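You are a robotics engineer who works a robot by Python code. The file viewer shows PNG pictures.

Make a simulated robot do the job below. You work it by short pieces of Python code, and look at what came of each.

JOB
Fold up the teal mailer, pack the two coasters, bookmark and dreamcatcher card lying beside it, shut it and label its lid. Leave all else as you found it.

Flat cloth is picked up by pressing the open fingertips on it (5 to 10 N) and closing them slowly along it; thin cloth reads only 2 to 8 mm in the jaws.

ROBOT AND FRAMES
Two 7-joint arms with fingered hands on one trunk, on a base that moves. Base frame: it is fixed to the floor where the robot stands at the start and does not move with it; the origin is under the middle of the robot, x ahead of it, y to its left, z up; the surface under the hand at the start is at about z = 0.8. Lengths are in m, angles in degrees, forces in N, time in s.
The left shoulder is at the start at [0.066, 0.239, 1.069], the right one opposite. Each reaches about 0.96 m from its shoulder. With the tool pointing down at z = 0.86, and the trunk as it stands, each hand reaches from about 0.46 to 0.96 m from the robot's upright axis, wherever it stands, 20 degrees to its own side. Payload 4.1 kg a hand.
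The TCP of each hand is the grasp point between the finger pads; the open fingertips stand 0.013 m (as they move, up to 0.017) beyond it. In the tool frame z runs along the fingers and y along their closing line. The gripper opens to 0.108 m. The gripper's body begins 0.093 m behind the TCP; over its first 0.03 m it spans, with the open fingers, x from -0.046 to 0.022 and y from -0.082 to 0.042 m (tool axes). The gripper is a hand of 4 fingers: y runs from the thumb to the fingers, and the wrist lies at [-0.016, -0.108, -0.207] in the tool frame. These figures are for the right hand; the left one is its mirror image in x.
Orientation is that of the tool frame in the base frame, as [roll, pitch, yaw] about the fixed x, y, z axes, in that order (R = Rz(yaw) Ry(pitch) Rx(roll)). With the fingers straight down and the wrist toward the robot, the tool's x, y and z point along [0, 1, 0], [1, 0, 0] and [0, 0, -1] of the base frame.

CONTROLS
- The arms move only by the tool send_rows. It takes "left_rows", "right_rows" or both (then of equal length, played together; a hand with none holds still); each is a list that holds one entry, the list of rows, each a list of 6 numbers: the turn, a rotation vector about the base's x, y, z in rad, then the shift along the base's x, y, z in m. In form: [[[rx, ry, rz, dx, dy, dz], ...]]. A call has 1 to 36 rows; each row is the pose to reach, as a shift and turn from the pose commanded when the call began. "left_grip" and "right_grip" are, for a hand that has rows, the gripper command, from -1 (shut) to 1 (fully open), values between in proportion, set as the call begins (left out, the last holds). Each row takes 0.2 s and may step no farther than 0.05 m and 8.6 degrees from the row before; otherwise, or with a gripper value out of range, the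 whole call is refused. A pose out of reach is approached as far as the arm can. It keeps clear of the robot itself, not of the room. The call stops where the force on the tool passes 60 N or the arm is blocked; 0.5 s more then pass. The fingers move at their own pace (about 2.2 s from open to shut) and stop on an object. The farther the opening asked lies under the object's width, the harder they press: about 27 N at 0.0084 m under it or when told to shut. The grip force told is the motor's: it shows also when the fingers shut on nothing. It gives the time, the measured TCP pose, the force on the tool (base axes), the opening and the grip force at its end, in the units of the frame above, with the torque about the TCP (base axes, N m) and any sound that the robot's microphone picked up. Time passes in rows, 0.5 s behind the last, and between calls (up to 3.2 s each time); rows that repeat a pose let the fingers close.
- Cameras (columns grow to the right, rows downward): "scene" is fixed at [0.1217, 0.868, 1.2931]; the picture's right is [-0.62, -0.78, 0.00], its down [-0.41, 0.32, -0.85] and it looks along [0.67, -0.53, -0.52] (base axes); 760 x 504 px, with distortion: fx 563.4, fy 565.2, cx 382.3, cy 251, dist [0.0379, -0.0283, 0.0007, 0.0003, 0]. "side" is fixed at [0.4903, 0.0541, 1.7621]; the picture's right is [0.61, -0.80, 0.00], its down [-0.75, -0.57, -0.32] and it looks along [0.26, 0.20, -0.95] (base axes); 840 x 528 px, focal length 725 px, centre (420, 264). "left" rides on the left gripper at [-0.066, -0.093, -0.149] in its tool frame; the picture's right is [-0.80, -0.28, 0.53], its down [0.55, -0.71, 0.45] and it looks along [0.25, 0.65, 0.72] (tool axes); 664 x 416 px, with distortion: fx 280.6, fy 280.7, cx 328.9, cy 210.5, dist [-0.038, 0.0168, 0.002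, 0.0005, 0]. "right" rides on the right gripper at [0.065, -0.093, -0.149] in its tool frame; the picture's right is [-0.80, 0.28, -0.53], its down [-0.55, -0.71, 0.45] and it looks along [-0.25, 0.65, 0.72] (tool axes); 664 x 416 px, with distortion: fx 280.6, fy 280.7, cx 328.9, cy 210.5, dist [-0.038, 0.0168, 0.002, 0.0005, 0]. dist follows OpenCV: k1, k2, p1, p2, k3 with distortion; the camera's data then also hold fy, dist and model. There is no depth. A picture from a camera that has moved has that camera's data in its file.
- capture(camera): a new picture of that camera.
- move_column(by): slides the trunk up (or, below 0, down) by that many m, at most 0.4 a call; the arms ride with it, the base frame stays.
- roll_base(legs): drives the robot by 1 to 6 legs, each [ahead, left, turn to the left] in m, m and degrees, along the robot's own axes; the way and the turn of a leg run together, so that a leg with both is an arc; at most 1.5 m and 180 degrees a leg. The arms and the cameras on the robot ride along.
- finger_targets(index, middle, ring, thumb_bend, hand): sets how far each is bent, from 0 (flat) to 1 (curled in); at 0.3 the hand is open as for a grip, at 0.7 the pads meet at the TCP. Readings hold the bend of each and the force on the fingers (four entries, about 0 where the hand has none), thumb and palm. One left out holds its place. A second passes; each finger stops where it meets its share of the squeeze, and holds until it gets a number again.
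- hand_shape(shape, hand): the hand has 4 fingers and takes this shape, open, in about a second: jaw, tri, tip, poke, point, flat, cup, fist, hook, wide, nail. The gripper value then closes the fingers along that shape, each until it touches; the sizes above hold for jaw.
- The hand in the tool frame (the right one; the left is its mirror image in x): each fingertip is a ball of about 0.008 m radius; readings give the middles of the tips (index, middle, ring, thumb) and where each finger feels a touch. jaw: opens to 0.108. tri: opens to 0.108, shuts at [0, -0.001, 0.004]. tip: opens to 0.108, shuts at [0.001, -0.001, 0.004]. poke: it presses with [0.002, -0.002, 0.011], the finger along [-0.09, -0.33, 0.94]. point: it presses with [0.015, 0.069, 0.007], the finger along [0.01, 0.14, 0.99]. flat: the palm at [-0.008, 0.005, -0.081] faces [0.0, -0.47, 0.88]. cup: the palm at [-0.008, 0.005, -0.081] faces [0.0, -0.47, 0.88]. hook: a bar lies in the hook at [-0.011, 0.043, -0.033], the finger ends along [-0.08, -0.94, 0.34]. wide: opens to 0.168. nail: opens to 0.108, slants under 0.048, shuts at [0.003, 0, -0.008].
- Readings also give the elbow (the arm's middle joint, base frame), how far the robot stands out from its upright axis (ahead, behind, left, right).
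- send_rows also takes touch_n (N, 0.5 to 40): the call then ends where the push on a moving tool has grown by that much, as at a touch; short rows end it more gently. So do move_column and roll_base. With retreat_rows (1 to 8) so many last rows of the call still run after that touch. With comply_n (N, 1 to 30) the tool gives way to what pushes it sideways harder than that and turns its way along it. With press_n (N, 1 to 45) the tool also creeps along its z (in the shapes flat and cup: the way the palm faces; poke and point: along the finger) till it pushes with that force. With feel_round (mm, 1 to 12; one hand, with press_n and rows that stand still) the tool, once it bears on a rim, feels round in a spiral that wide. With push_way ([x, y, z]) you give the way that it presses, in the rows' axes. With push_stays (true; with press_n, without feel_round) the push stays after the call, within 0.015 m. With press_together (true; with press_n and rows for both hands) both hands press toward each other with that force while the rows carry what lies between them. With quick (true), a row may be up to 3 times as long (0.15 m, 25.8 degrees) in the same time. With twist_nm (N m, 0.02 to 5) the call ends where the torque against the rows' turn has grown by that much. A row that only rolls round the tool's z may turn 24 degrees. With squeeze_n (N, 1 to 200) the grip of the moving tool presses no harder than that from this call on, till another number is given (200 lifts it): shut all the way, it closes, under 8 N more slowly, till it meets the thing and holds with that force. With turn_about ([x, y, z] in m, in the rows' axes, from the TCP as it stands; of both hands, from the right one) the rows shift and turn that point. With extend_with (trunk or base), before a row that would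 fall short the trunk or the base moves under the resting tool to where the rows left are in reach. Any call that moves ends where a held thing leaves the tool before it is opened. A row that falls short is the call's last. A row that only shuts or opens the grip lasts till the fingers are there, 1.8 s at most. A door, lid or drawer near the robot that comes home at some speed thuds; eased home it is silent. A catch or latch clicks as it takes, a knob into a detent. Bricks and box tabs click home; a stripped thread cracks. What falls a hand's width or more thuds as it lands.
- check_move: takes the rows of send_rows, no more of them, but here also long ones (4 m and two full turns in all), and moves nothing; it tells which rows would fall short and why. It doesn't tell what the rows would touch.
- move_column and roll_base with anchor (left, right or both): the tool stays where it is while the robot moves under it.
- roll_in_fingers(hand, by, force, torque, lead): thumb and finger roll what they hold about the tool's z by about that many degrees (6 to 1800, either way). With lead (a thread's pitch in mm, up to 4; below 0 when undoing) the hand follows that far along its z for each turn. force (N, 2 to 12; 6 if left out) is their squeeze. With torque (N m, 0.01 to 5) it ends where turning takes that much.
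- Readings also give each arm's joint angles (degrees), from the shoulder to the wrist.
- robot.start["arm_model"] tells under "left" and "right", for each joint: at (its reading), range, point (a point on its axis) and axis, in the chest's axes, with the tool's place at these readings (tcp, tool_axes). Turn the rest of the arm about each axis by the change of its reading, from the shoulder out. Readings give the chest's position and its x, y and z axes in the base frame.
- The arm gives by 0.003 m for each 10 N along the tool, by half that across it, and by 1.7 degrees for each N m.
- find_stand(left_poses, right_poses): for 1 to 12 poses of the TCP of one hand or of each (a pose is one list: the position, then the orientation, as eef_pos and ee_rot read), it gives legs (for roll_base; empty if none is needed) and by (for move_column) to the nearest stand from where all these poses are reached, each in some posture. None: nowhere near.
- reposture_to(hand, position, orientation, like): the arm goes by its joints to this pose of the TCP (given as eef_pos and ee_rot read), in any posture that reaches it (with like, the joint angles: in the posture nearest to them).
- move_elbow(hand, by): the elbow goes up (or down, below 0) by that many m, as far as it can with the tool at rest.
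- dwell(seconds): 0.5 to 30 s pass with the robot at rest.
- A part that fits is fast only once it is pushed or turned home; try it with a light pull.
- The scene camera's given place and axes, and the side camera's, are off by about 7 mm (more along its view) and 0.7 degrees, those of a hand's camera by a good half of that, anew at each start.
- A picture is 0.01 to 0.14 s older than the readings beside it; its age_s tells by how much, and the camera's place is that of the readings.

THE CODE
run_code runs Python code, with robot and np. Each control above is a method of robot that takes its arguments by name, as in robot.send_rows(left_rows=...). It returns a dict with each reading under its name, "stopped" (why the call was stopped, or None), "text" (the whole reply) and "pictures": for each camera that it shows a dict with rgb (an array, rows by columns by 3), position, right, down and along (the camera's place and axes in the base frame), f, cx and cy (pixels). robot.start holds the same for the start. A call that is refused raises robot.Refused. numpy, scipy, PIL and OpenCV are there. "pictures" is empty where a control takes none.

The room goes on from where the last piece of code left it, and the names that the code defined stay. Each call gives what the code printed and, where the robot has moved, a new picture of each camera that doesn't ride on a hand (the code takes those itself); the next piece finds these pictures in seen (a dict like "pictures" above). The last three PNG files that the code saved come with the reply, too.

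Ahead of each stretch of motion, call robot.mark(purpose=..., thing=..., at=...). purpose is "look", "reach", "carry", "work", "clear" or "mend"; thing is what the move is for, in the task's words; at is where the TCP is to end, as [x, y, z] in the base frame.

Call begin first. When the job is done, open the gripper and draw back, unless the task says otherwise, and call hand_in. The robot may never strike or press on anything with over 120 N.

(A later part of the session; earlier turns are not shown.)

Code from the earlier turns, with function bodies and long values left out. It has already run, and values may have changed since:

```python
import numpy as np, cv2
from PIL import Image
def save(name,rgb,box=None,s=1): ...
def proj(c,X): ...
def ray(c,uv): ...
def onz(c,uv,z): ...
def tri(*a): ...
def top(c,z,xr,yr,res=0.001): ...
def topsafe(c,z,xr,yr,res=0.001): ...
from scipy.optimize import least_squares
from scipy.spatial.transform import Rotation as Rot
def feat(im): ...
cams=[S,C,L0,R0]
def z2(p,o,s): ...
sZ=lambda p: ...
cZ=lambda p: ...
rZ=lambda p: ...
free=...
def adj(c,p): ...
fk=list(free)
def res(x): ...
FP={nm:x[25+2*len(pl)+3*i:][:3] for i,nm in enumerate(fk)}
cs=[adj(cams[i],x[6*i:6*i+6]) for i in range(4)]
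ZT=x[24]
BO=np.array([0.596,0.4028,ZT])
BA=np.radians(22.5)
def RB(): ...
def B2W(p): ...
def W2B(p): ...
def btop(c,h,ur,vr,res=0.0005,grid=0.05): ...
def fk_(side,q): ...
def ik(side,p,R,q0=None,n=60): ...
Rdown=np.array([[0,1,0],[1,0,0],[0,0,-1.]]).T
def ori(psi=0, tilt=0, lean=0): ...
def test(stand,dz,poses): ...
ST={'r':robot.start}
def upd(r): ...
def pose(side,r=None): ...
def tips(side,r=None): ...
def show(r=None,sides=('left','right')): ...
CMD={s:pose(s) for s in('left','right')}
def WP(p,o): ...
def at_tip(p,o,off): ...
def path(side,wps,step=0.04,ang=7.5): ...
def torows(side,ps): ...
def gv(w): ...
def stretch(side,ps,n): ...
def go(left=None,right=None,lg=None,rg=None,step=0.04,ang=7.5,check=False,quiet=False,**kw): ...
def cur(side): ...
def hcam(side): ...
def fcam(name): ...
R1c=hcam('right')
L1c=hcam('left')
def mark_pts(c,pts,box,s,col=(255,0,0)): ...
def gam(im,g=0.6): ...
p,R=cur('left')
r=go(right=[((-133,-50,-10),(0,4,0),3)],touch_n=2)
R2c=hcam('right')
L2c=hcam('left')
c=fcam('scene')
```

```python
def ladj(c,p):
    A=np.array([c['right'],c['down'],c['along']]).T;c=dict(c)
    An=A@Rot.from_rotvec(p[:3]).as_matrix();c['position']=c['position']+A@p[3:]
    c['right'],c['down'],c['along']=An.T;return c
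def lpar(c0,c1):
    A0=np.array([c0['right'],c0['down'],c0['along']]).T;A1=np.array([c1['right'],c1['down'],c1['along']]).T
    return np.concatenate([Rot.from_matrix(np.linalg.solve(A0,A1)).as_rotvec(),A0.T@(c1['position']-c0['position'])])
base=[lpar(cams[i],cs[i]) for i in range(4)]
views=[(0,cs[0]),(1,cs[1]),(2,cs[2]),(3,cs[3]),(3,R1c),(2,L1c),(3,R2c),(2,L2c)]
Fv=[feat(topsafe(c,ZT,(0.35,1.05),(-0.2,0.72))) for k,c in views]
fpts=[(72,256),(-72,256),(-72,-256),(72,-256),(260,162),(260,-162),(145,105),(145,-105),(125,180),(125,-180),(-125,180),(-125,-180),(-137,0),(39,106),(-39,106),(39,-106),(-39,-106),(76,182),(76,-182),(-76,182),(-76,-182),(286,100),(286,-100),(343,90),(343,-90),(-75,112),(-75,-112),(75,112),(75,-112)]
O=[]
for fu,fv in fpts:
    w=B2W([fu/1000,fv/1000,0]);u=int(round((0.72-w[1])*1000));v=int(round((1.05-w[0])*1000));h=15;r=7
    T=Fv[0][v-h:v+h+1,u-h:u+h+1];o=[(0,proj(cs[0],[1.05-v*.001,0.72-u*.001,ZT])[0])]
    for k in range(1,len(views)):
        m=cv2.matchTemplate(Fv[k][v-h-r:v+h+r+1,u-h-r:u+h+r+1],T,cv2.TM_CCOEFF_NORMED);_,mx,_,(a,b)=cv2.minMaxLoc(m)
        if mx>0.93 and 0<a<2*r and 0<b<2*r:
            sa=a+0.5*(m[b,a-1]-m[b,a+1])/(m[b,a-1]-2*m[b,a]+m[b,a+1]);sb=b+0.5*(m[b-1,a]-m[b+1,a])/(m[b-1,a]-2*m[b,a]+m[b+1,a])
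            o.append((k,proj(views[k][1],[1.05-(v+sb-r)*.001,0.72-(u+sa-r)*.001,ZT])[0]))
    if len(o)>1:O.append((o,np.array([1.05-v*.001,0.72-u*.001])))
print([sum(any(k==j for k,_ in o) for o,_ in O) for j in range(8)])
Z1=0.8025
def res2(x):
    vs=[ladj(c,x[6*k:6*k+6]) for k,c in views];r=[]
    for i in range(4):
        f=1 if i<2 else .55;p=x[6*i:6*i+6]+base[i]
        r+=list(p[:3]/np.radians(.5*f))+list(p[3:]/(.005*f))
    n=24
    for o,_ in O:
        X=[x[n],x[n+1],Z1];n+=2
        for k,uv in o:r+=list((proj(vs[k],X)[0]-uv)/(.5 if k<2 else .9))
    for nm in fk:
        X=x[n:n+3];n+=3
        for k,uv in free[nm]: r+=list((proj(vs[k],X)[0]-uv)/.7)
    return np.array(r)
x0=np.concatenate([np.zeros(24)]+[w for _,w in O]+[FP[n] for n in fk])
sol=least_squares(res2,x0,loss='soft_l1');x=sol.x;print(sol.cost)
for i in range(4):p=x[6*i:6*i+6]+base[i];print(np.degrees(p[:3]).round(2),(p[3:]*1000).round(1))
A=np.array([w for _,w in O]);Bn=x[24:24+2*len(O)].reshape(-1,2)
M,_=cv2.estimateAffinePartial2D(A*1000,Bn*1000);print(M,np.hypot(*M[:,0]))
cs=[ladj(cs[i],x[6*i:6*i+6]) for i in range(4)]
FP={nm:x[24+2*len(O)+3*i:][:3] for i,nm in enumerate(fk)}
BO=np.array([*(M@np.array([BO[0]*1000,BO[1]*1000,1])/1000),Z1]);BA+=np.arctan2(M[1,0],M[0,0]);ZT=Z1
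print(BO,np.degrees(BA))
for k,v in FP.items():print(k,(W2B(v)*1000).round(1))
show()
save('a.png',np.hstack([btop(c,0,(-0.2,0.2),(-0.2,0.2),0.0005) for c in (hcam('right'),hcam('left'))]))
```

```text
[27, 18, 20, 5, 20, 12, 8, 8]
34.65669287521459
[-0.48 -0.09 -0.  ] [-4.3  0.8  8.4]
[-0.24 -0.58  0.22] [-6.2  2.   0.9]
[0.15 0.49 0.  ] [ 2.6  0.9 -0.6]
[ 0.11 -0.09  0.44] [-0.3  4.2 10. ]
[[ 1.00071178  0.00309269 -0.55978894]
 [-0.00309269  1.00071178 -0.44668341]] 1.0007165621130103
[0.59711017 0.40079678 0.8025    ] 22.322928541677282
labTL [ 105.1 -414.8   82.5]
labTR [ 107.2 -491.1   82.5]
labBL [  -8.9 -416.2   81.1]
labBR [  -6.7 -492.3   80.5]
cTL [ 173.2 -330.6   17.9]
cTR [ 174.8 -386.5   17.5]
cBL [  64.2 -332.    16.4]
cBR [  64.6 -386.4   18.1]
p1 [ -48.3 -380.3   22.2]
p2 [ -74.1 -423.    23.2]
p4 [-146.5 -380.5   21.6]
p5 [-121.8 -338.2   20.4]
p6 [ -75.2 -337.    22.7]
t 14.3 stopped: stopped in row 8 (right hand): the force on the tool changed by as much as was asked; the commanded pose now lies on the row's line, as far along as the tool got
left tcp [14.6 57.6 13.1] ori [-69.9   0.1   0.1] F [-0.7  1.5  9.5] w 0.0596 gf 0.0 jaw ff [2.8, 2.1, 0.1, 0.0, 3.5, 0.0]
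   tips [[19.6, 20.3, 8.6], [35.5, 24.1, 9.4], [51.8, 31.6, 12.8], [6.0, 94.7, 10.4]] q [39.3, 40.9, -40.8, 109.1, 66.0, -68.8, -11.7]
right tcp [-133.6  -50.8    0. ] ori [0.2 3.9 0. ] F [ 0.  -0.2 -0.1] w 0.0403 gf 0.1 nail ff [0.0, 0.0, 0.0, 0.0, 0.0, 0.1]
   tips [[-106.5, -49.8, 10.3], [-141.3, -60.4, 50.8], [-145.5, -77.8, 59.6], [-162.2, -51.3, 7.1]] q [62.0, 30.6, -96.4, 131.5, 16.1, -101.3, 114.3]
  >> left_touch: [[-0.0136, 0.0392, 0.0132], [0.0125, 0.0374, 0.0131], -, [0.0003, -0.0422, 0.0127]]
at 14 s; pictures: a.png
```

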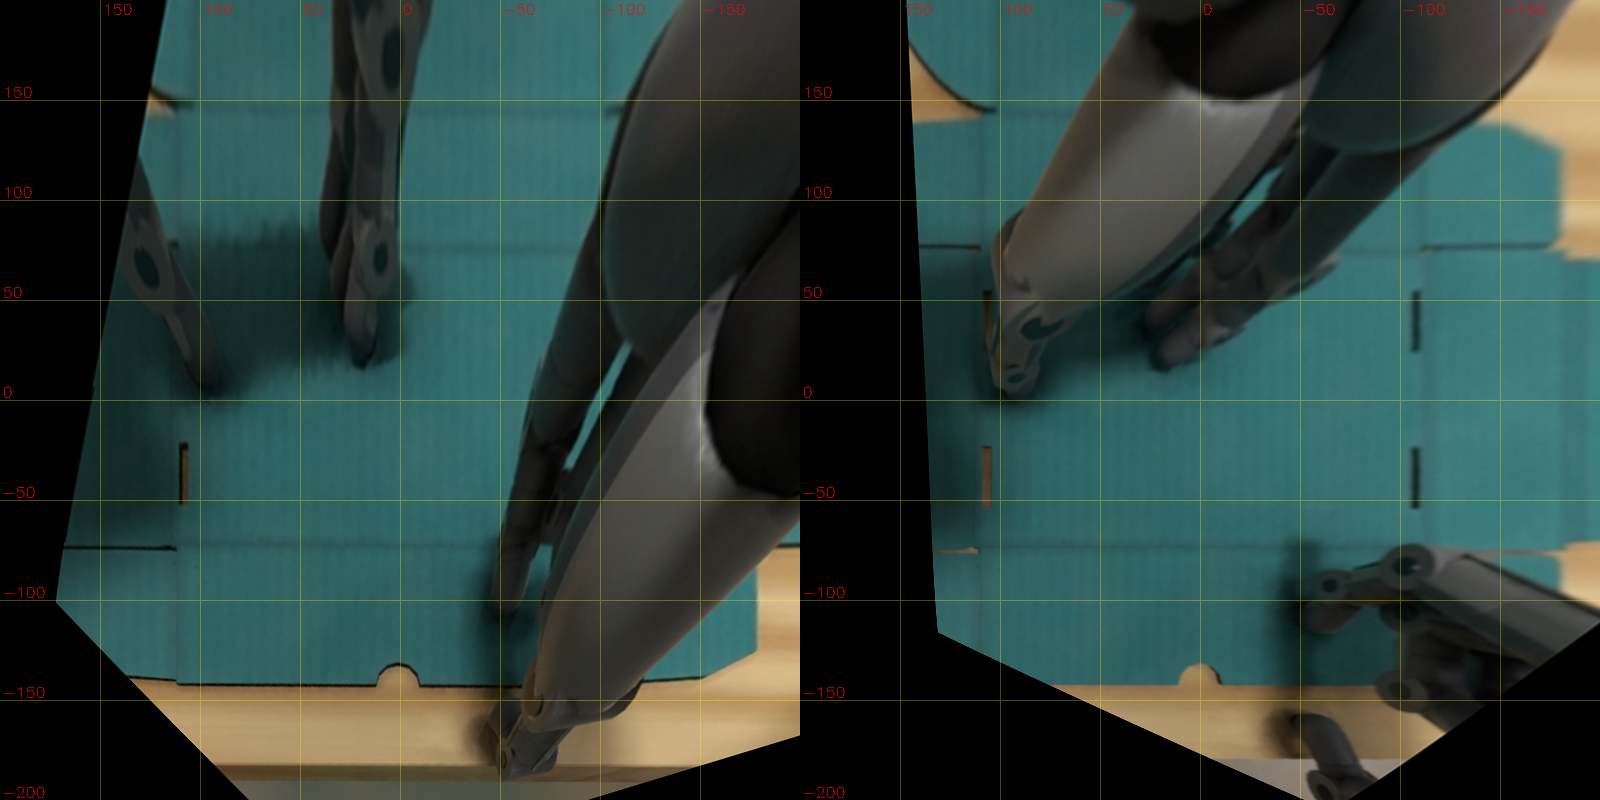

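```python
import re
def touches(side,r=None):
    r=r or ST['r']
    for l in r['text'].split('\n'):
        if l.startswith(side+'_touch'):
            t=eval(re.sub(r'-(?=[,\]])','None',l.split(':',1)[1]))
            p,R=pose(side,r)
            return [None if a is None else (W2B(p+R@np.array(a))*1000).round(1).tolist() for a in t]
def show(r=None,sides=('left','right')):
    r=r or ST['r']
    print('t',r['time'],'stopped:',r['stopped'])
    for s in sides:
        p,R=pose(s,r)
        e=Rot.from_matrix(RB().T@R@Rdown.T).as_euler('ZYX',degrees=True)
        F=r.get(s+'_mean force',r[s+'_contact_force'])
        print(' ',s,'tcp',(W2B(p)*1000).round(1),'ori',np.array([e[0],-e[1],e[2]]).round(1),'F',(np.array(F)@RB()).round(1),'w',r[s+'_gripper_width'],'gf',r[s+'_gripper_force'],r[s+'_shape'],'ff',r[s+'_finger forces'])
        print('     tips',tips(s,r).round(0).astype(int).tolist(),'touch',touches(s,r),'q',np.round(r[s+'_joint angles']).astype(int).tolist())
    for l in r['text'].split('\n'):
        if any(k in l for k in('sound','hear','short','click','micro','thud')):print('  >>',l)
TH=np.array([-0.5,-28.1,-9.0])
robot.mark(purpose='work',thing='teal mailer (front wall)',at=B2W([-0.118,-0.05,0.002]).tolist())
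go(right=[at_tip((-159,-51,8.5),(0,10,0),TH)])
go(right=[(*at_tip((-159,-51,0),(0,10,0),TH),2)],touch_n=2)
p,R=cur('right')
go(right=[(p,R),(p,R)],press_n=3)
p,R=cur('right')
go(right=[(p+[8,0,0],R,3)],press_n=3)
def pics():
    global Rc,Lc
    Rc=hcam('right');Lc=hcam('left')
pics()
save('b.png',gam(mark_pts(Lc,tips('right'),(400,0,664,160),6)))
```

```text
t 15.1 stopped: None
  right tcp [-129.6  -48.5    3.8] ori [ 0.4 10.1  0.1] F [ 0.8 -0.6  0.6] w 0.0403 gf 0.1 nail ff [0.0, 0.0, 0.1, 0.1, 0.0, 0.0]
     tips [[-104, -47, 17], [-143, -58, 53], [-148, -76, 62], [-159, -49, 8]] touch None q [62, 30, -100, 131, 8, -104, 116]
t 16.3 stopped: stopped in row 3 (right hand): the force on the tool changed by as much as was asked; the commanded pose now lies on the row's line, as far along as the tool got
  right tcp [-129.3  -48.6    3.2] ori [ 0.4 10.1  0.1] F [-0.2 -0.8 -0.5] w 0.0403 gf 0.1 nail ff [0.0, 0.0, 0.1, 0.0, 0.2, 0.0]
     tips [[-103, -48, 16], [-142, -58, 53], [-147, -76, 61], [-159, -49, 7]] touch None q [61, 30, -100, 131, 8, -104, 116]
t 17.2 stopped: None
  right tcp [-129.2  -49.8    1.9] ori [ 0.4 10.   0.1] F [-0.4 -0.1  2.2] w 0.04 gf 0.0 nail ff [0.0, 0.0, 0.1, 0.0, 4.1, 0.0]
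     tips [[-103, -49, 15], [-142, -60, 52], [-147, -77, 60], [-158, -50, 6]] touch [None, None, None, [-153.1, -46.3, -2.2]] q [61, 30, -100, 131, 8, -104, 116]
t 18.3 stopped: None
  right tcp [-122.   -49.4    2.7] ori [0.3 9.9 0.2] F [-0.9  0.4  4.1] w 0.0406 gf 0.0 nail ff [0.1, 0.1, 0.0, 0.0, 4.2, 0.0]
     tips [[-96, -48, 16], [-135, -59, 52], [-140, -77, 61], [-152, -50, 7]] touch [None, None, None, [-147.9, -45.9, -3.1]] q [62, 30, -99, 130, 9, -103, 115]
at 18 s; pictures: scene, side, b.png
```

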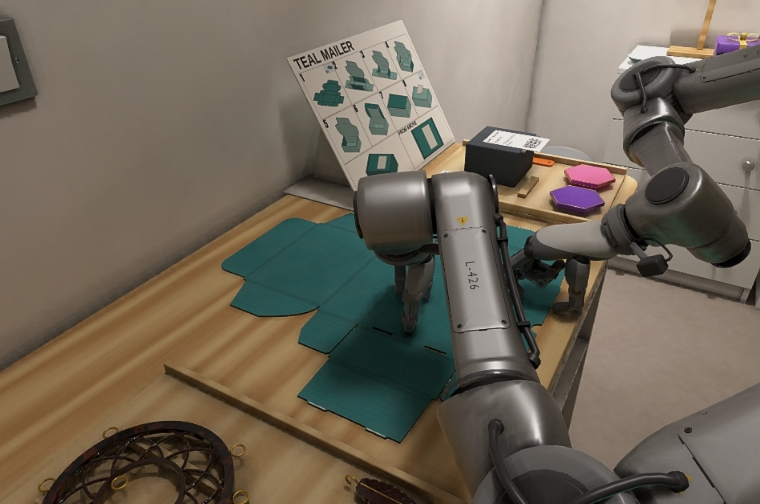

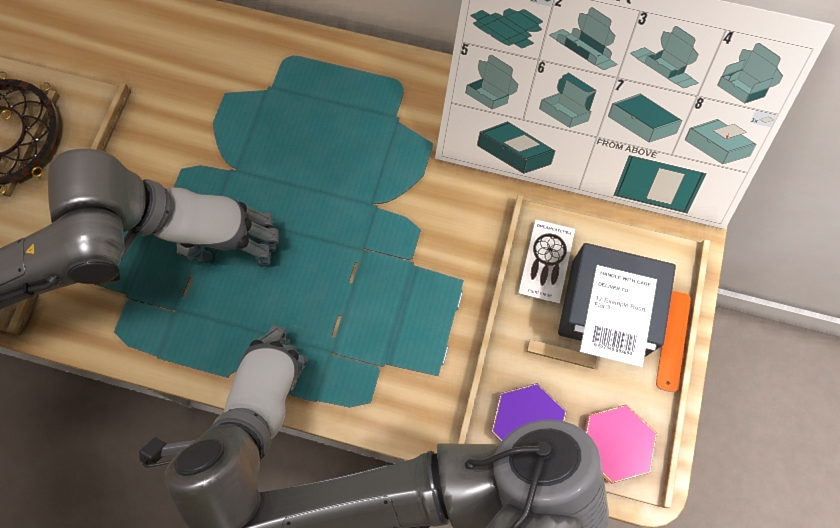

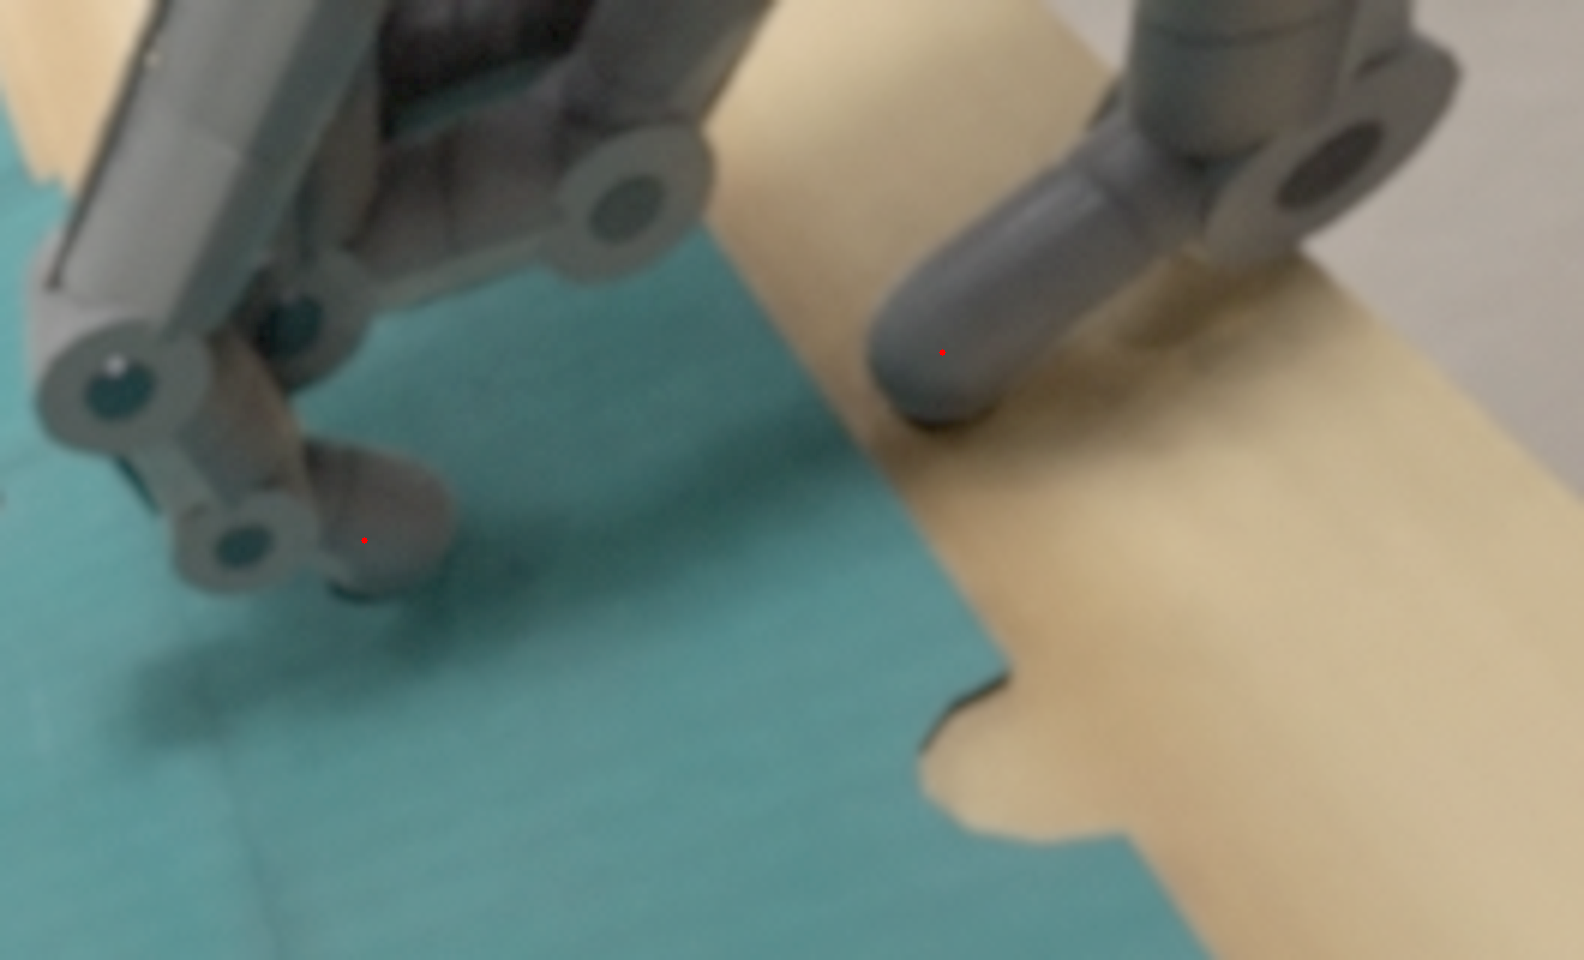

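```python
p,R=cur('right')
go(right=[(p+[8,0,0],R,2)],press_n=3)
pics()
save('b.png',gam(mark_pts(Lc,tips('right'),(400,0,664,160),6)))
save('a.png',gam(mark_pts(Rc,tips('right'),(100,150,460,416),4)))
```

```text
t 19.6 stopped: None
  right tcp [-115.2  -50.6    3.9] ori [0.3 9.9 0.2] F [-4.7 -0.   2.3] w 0.0417 gf 0.1 nail ff [0.0, 0.0, 0.0, 0.1, 6.0, 0.0]
     tips [[-89, -50, 17], [-128, -61, 54], [-133, -78, 62], [-147, -53, 7]] touch [None, None, None, [-141.9, -53.7, -0.8]] q [62, 30, -98, 130, 9, -102, 114]
at 20 s; pictures: scene, side, b.png, a.png
```

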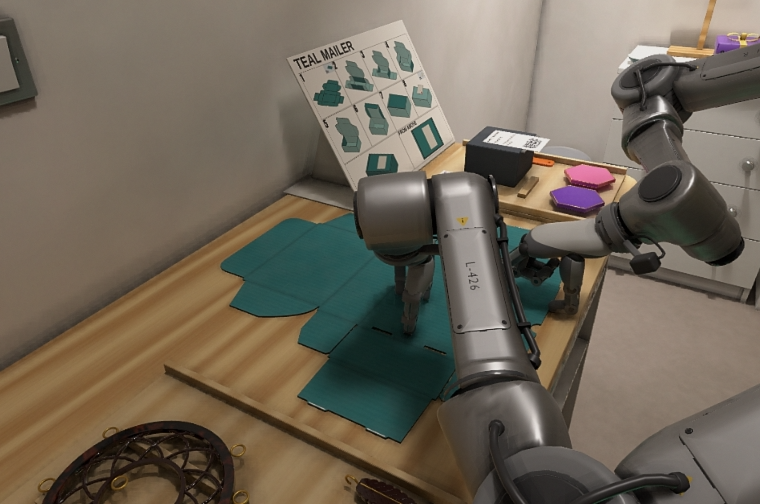

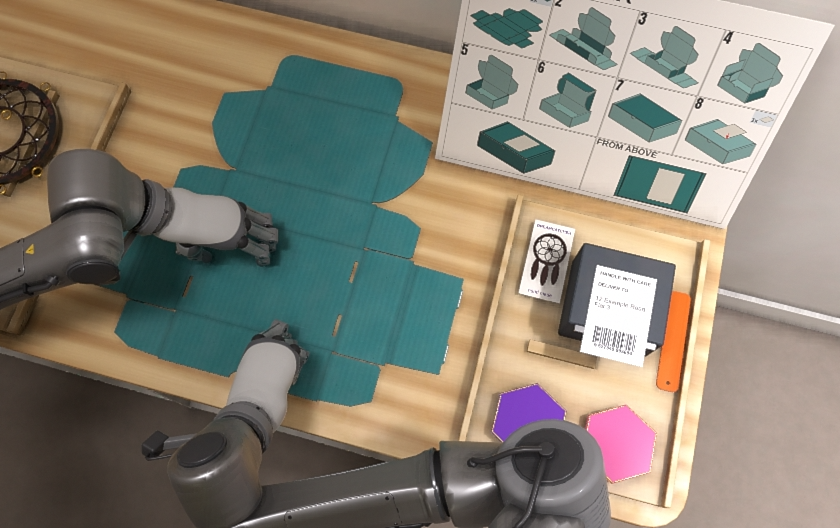

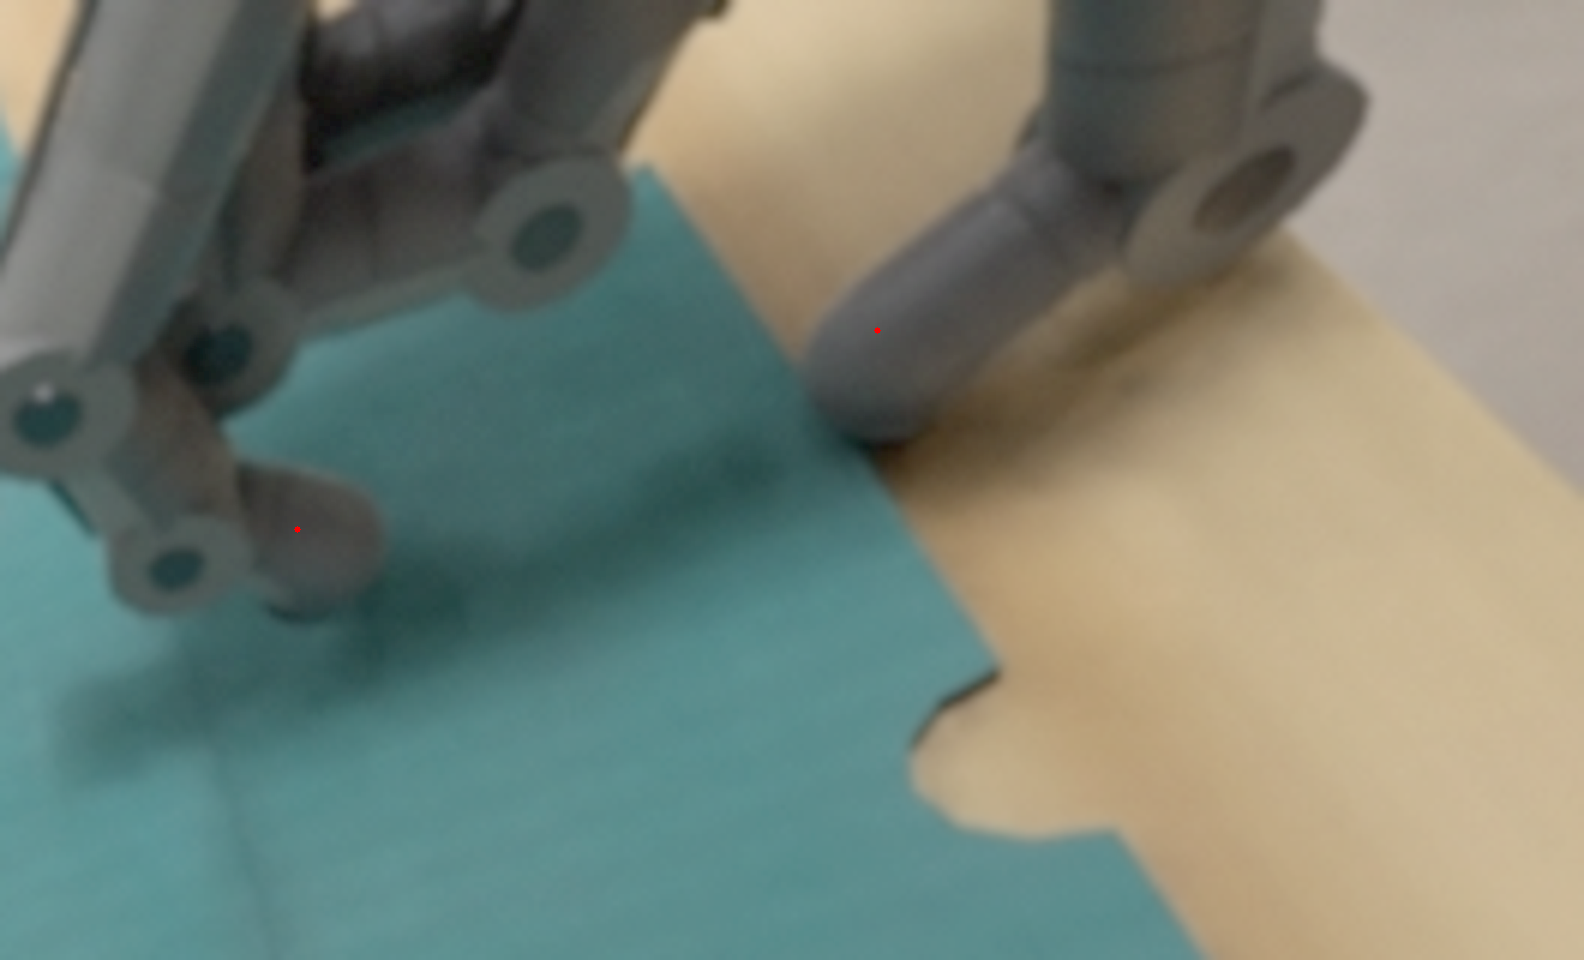

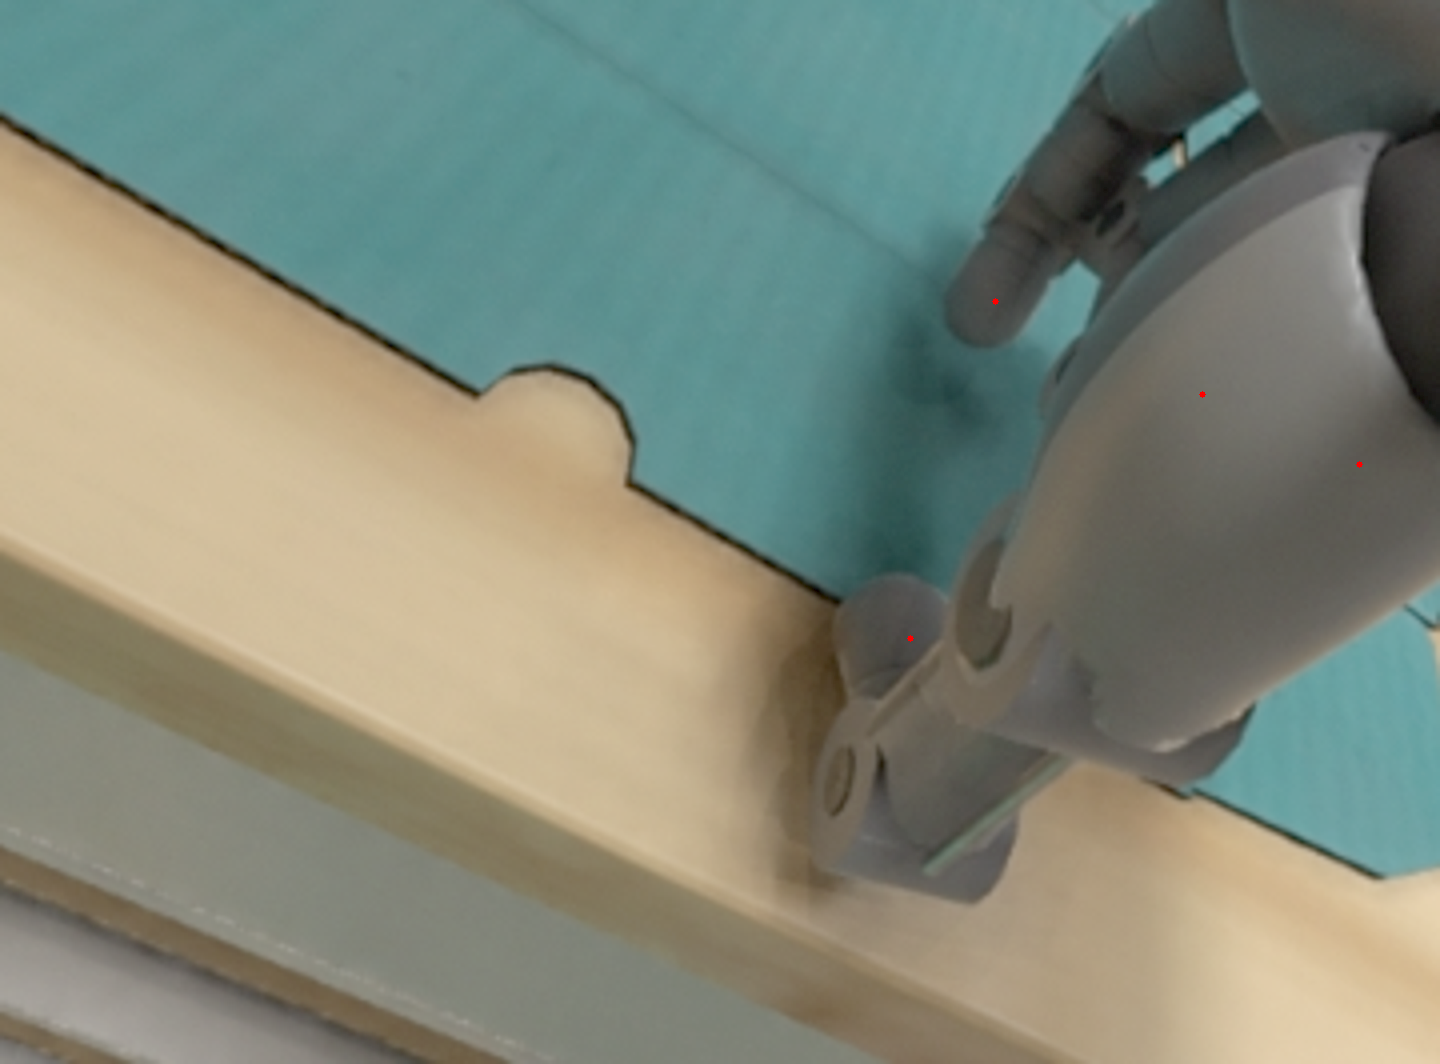

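```python
p,R=cur('right');p0=p.copy()
wp=[(p0+[67.5*(1-np.cos(np.radians(a)))+0.3,0,67.5*np.sin(np.radians(a))],R) for a in (2,5,9,14,20)]
go(right=wp)
pics()
save('b.png',gam(mark_pts(Lc,tips('right'),(400,0,664,200),5)))
save('a.png',gam(mark_pts(Rc,tips('right'),(0,50,460,416),3)))
```

```text
t 21.1 stopped: None
  right tcp [-109.1  -48.7   24.8] ori [ 0.3 10.2  0.1] F [-0.   0.2 -0.8] w 0.0396 gf 0.1 nail ff [0.0, 0.0, 0.0, 0.1, 0.0, 0.0]
     tips [[-83, -48, 38], [-122, -58, 74], [-127, -76, 83], [-138, -50, 29]] touch None q [63, 31, -96, 131, 12, -103, 113]
at 21 s; pictures: scene, side, b.png, a.png
```

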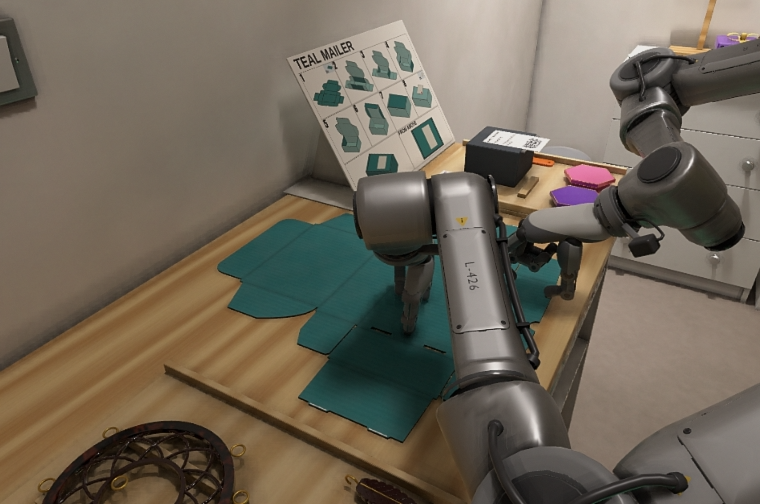

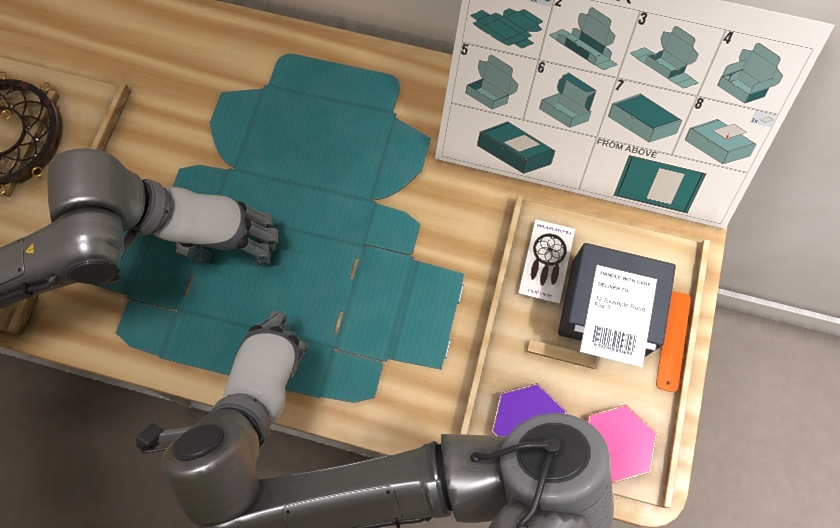

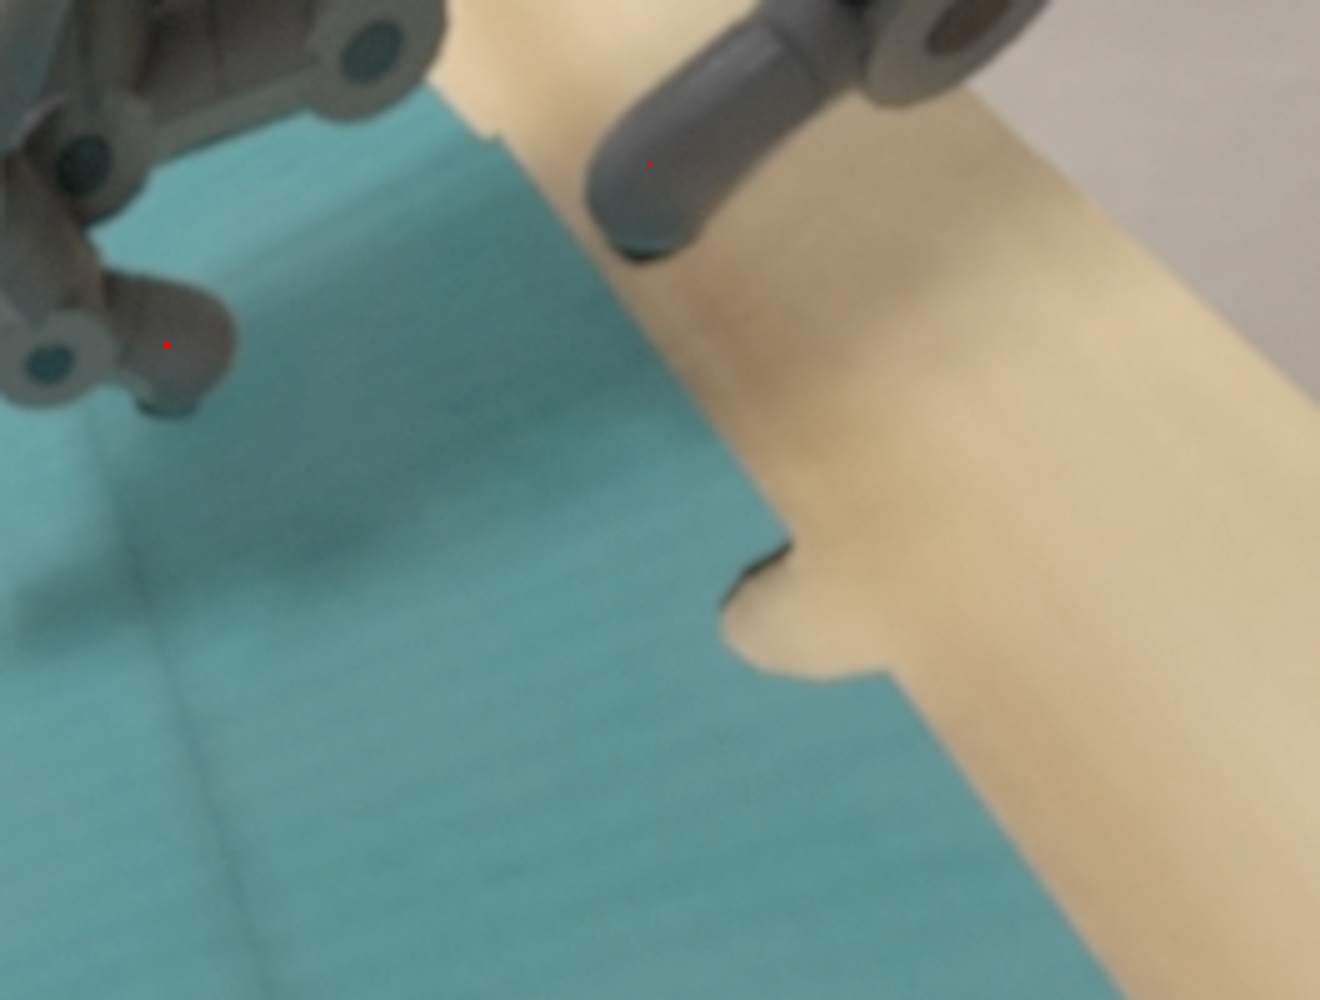

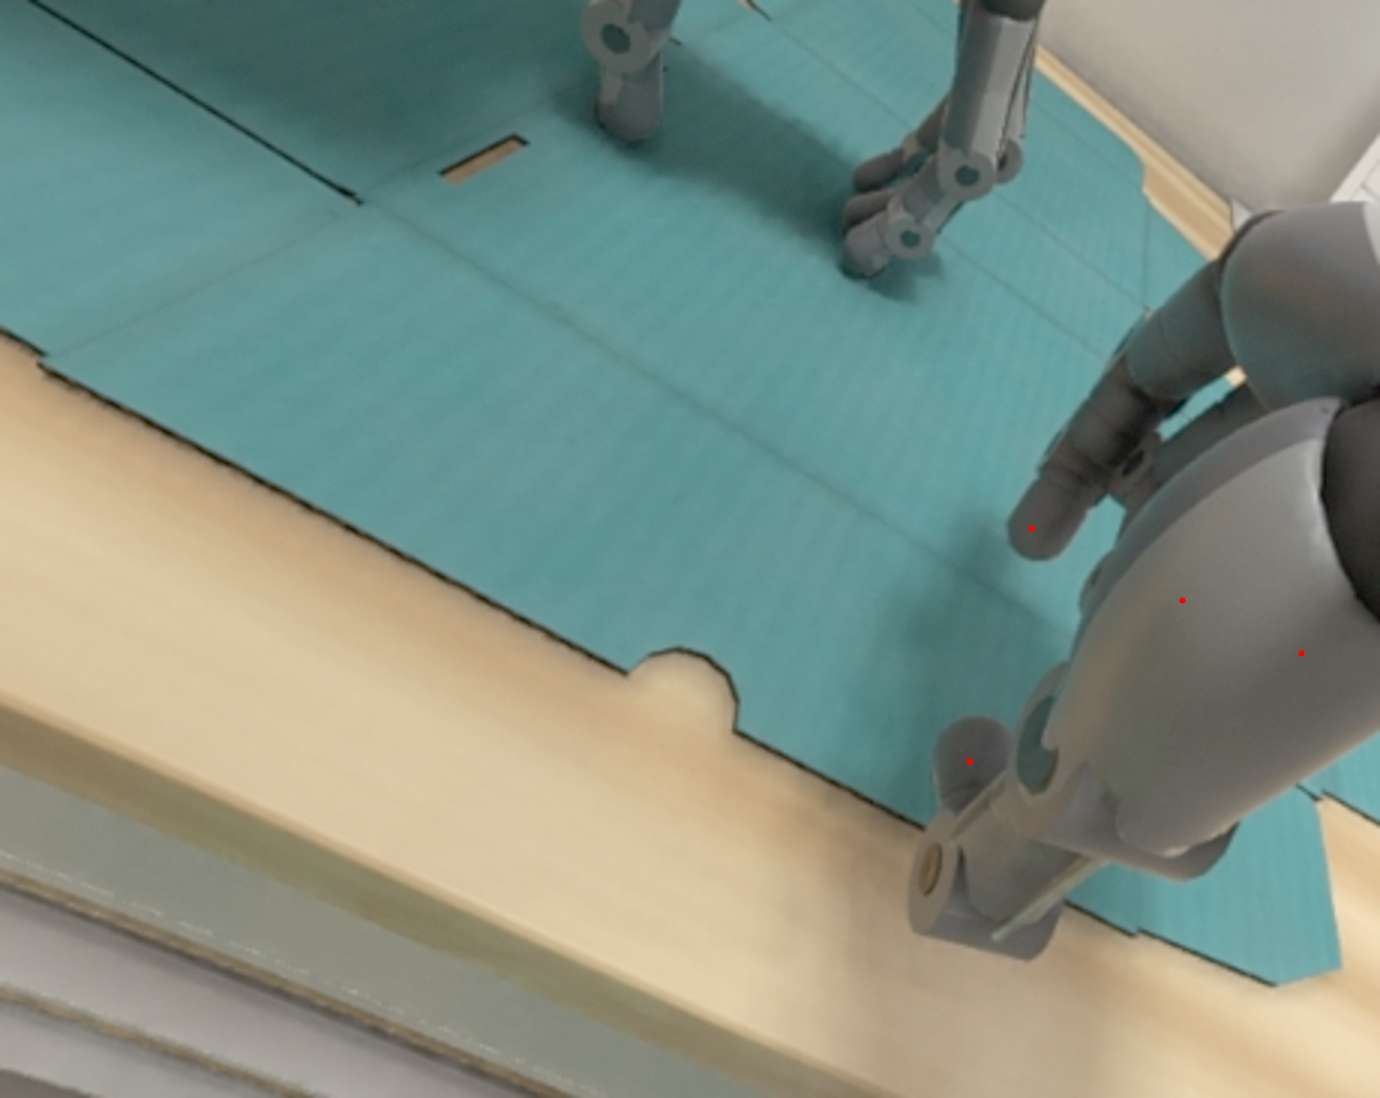

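```python
def mir(P_,s): return [(u,v*s) for u,v in P_]
PAN={'base':(None,None,[(-74,-111),(-74,111),(74,111),(74,-111)]),
'front':('base',((-74,0),(0,1)),[(-74,-110),(-143,-110),(-143,-10),(-134,-6),(-132,0),(-134,6),(-143,10),(-143,110),(-74,110)]),
'back':('base',((74,0),(0,-1)),[(74,-110),(143,-110),(143,110),(74,110)]),
'lid':('back',((143.5,0),(0,-1)),[(143.5,-102),(288,-102),(288,102),(143.5,102)]),
'tuck':('lid',((288,0),(0,-1)),[(288,-97),(331,-97),(345,-91),(351,-77),(351,77),(345,91),(331,97),(288,97)])}
for s,n in((1,'L'),(-1,'R')):
    PAN['fe'+n]=('front',((0,110*s),(s,0)),mir([(-77,110),(-77,176),(-81,180),(-125,180),(-138,154),(-141,110)],s))
    PAN['be'+n]=('back',((0,110*s),(s,0)),mir([(77,110),(77,176),(81,180),(125,180),(138,154),(141,110)],s))
    PAN['side'+n]=('base',((0,111*s),(s,0)),mir([(-75,111),(-75,182),(75,182),(75,111)],s))
    PAN['strip'+n]=('side'+n,((0,182*s),(s,0)),mir([(-71,182),(-71,189),(71,189),(71,182)],s))
    PAN['in'+n]=('strip'+n,((0,189*s),(s,0)),mir([(-71,189),(-68,256),(-53,256),(-52,259),(-26,259),(-25,256),(25,256),(26,259),(52,259),(53,256),(68,256),(71,189)],s))
    PAN['lf'+n]=('lid',((0,102*s),(s,0)),mir([(146,102),(149,115),(161,131),(183,148),(207,162),(260,162),(281,102)],s))
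ANG={k:0. for k in PAN};MP=np.zeros(3)
def panT(k,ang=None,mp=None):
    ang=ANG if ang is None else ang;mp=MP if mp is None else mp
    par,h,_=PAN[k]
    if par is None: return Rot.from_euler('z',mp[2],degrees=True).as_matrix(),np.array([mp[0],mp[1],0.])
    R,t=panT(par,ang,mp);o=np.array([*h[0],0.]);Ri=Rot.from_rotvec(np.array([*h[1],0.])*np.radians(ang[k])).as_matrix()
    return R@Ri,R@(o-Ri@o)+t
def ppt(k,uv,w=0,ang=None,mp=None):
    R,t=panT(k,ang,mp);uv=np.atleast_2d(np.asarray(uv,float))
    return np.c_[uv,np.full(len(uv),w)]@R.T+t
def overlay(c,box=None,s=2,g=0.7,ang=None,mp=None,only=None):
    H,W=c['rgb'].shape[:2];box=box or (0,0,W,H)
    im=gam(np.array(Image.fromarray(np.asarray(c['rgb'])).crop(box).resize((int((box[2]-box[0])*s),int((box[3]-box[1])*s)),Image.BICUBIC)),g).copy()
    for k,(par,h,pl_) in PAN.items():
        if only is not None and k not in only:continue
        q=np.array(pl_+[pl_[0]],float)
        q=np.vstack([np.linspace(a,b,max(2,int(np.linalg.norm(b-a)/3))) for a,b in zip(q[:-1],q[1:])])
        X=B2W(ppt(k,q,0,ang,mp)/1000);d=X-c['position'];zz=d@c['along'];ok=(zz>0.02)&(np.hypot(d@c['right'],d@c['down'])<1.7*zz)
        for uv in proj(c,X)[ok]:cv2.circle(im,(int((uv[0]-box[0]+.5)*s),int((uv[1]-box[1]+.5)*s)),1,(255,40,40),-1)
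    return im
FS0=feat(btop(cs[0],0,(-0.25,0.45),(-0.35,0.35),0.001,0))
def fitflat(c,pts=None,r=12,thr=0.9):
    Fn=feat(btop(c,0,(-0.25,0.45),(-0.35,0.35),0.001,0));a_=[];b_=[]
    for fu,fv in (pts or fpts):
        v=450-fu;u=350-fv;h=13
        g=ppt('base',(fu,fv))[0];v2=int(round(450-g[0]));u2=int(round(350-g[1]))
        m=cv2.matchTemplate(Fn[v2-h-r:v2+h+r+1,u2-h-r:u2+h+r+1],FS0[v-h:v+h+1,u-h:u+h+1],cv2.TM_CCOEFF_NORMED);_,mx,_,(a,b)=cv2.minMaxLoc(m)
        if mx>thr and 0<a<2*r and 0<b<2*r:
            sa=a+0.5*(m[b,a-1]-m[b,a+1])/(m[b,a-1]-2*m[b,a]+m[b,a+1]);sb=b+0.5*(m[b-1,a]-m[b+1,a])/(m[b-1,a]-2*m[b,a]+m[b+1,a])
            a_.append((fu,fv));b_.append((450-(v2+sb-r),350-(u2+sa-r)))
    a_=np.array(a_,float);b_=np.array(b_)
    f=lambda x:(ppt('base',a_,mp=x)[:,:2]-b_).ravel()
    so=least_squares(f,MP,loss='soft_l1',f_scale=0.5)
    return so.x,len(a_),np.abs(so.fun).max()
Sc=fcam('side');Cc=fcam('scene')
print(fitflat(Sc),fitflat(Cc),fitflat(Rc),fitflat(Lc))
MP=fitflat(Sc)[0]
save('a.png',overlay(Rc));save('b.png',overlay(Lc))
```

```text
(array([ 3.65231511, -0.12100243,  1.24224304]), 23, np.float64(1.1932770467958562)) (array([ 3.51177895, -0.58385954,  1.26361544]), 16, np.float64(3.7680289603045765)) (array([ 6.18195185, -0.36034008,  1.2354621 ]), 11, np.float64(6.460491826423748)) (array([1.03928396, 2.52833938, 1.349428  ]), 9, np.float64(2.9750467664601814))
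at 21 s; pictures: a.png, b.png
```

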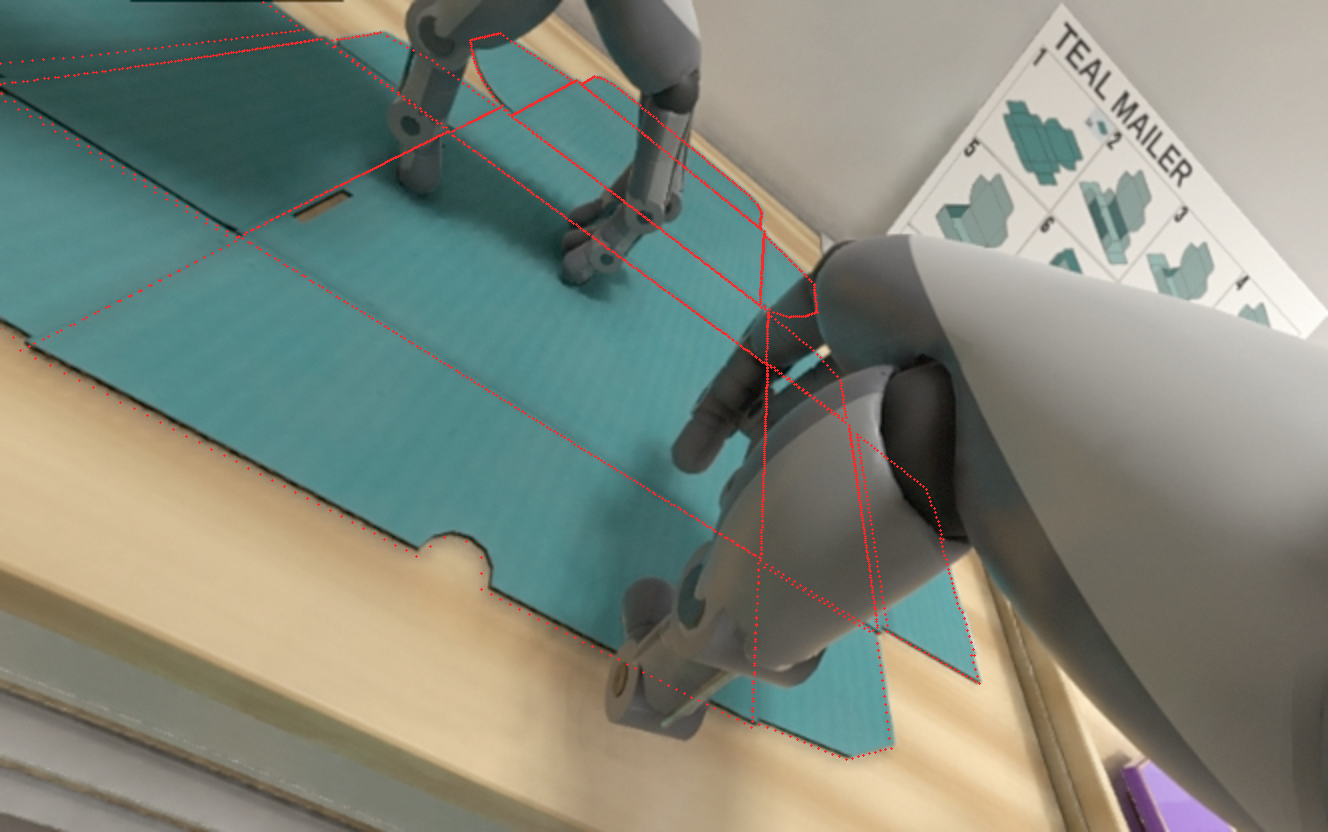

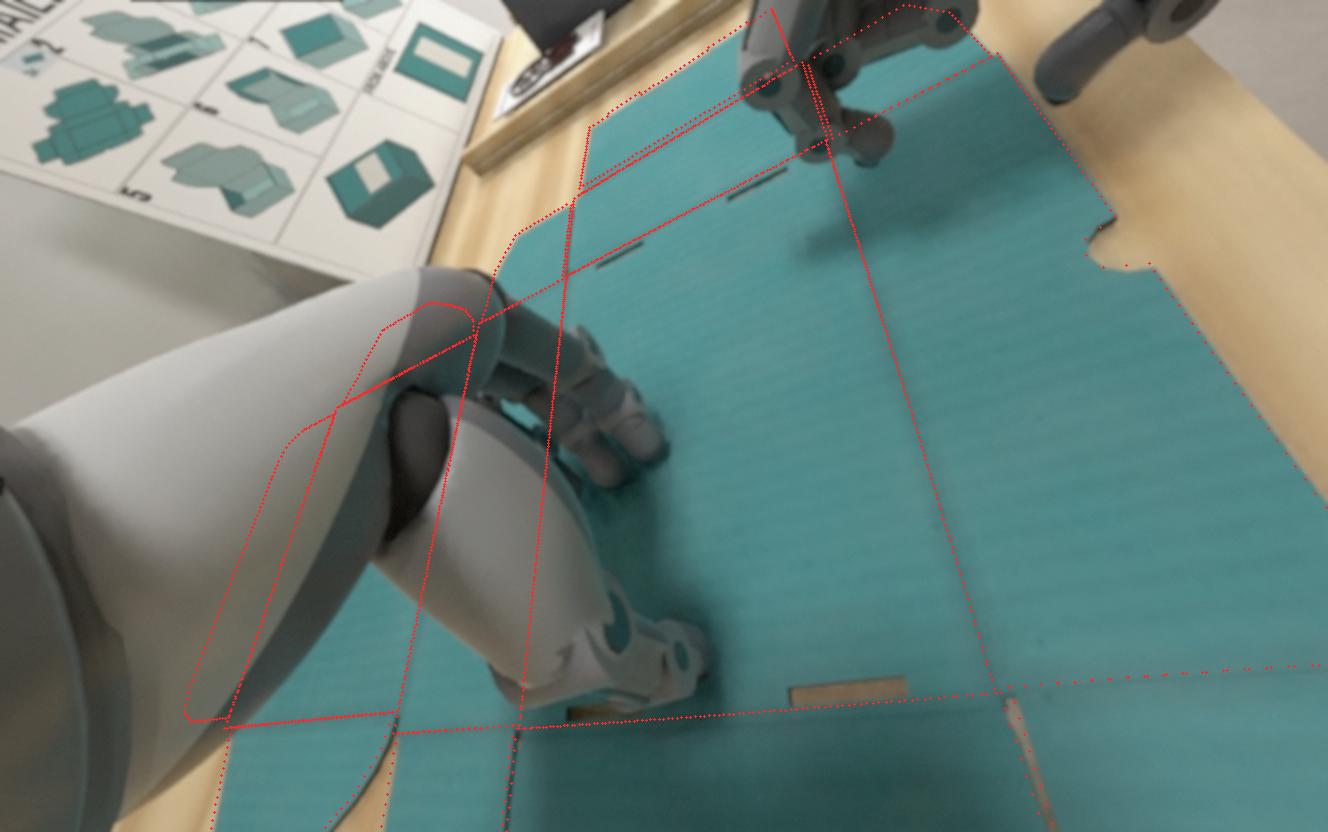

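```python
robot.mark(purpose='reach',thing='teal mailer (to draw it over the bench edge)',at=B2W([-0.02,0.13,0.02]).tolist())
CMD['left']=pose('left')
go(left=[((-22,135,45),(-70,-15,0))],right=[((-135,-70,45),(15,20,0))])
r=upd(robot.hand_shape(shape='flat',hand='left'));print(r['left_fingertips'],r['left_bend']);show(sides=('left',))
pics();save('a.png',gam(Rc['rgb']),None,2)
```

```text
t 22.2 stopped: None
  left tcp [-22.1 136.3  41.2] ori [-69.9 -15.2  -0.1] F [ 0.2  0.4 -0.3] w 0.0601 gf 0.1 jaw ff [0.1, 0.1, 0.0, 0.0, 0.0, 0.0]
     tips [[-19, 100, 28], [-2, 106, 28], [15, 112, 31], [-31, 173, 48]] touch None q [43, 50, -42, 116, 70, -83, -6]
  right tcp [-133.7  -69.2   43.2] ori [14.9 20.3 -0.1] F [0.2 0.8 0.3] w 0.0397 gf 0.2 nail ff [0.1, 0.1, 0.0, 0.1, 0.0, 0.0]
     tips [[-112, -62, 61], [-152, -84, 90], [-154, -102, 97], [-161, -78, 43]] touch None q [64, 39, -107, 138, -9, -95, 109]
[[-0.0129, 0.1013, -0.0239], [0.0114, 0.1074, -0.0155], [0.0337, 0.1019, -0.0217], [-0.0141, 0.0512, -0.0283]] [0.03, 0.04, 0.03, 0.32]
t 23.1 stopped: None
  left tcp [-22.4 136.8  42.1] ori [-69.9 -15.2  -0.1] F [-0.5 -0.1  0.1] w 0.1038 gf 0.1 flat ff [0.0, 0.0, 0.0, 0.1, 0.0, 0.0]
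     tips [[1, 35, 39], [25, 40, 29], [45, 51, 36], [-16, 79, 56]] touch None q [43, 50, -42, 116, 71, -83, -6]
at 23 s; pictures: scene, side, a.png
```

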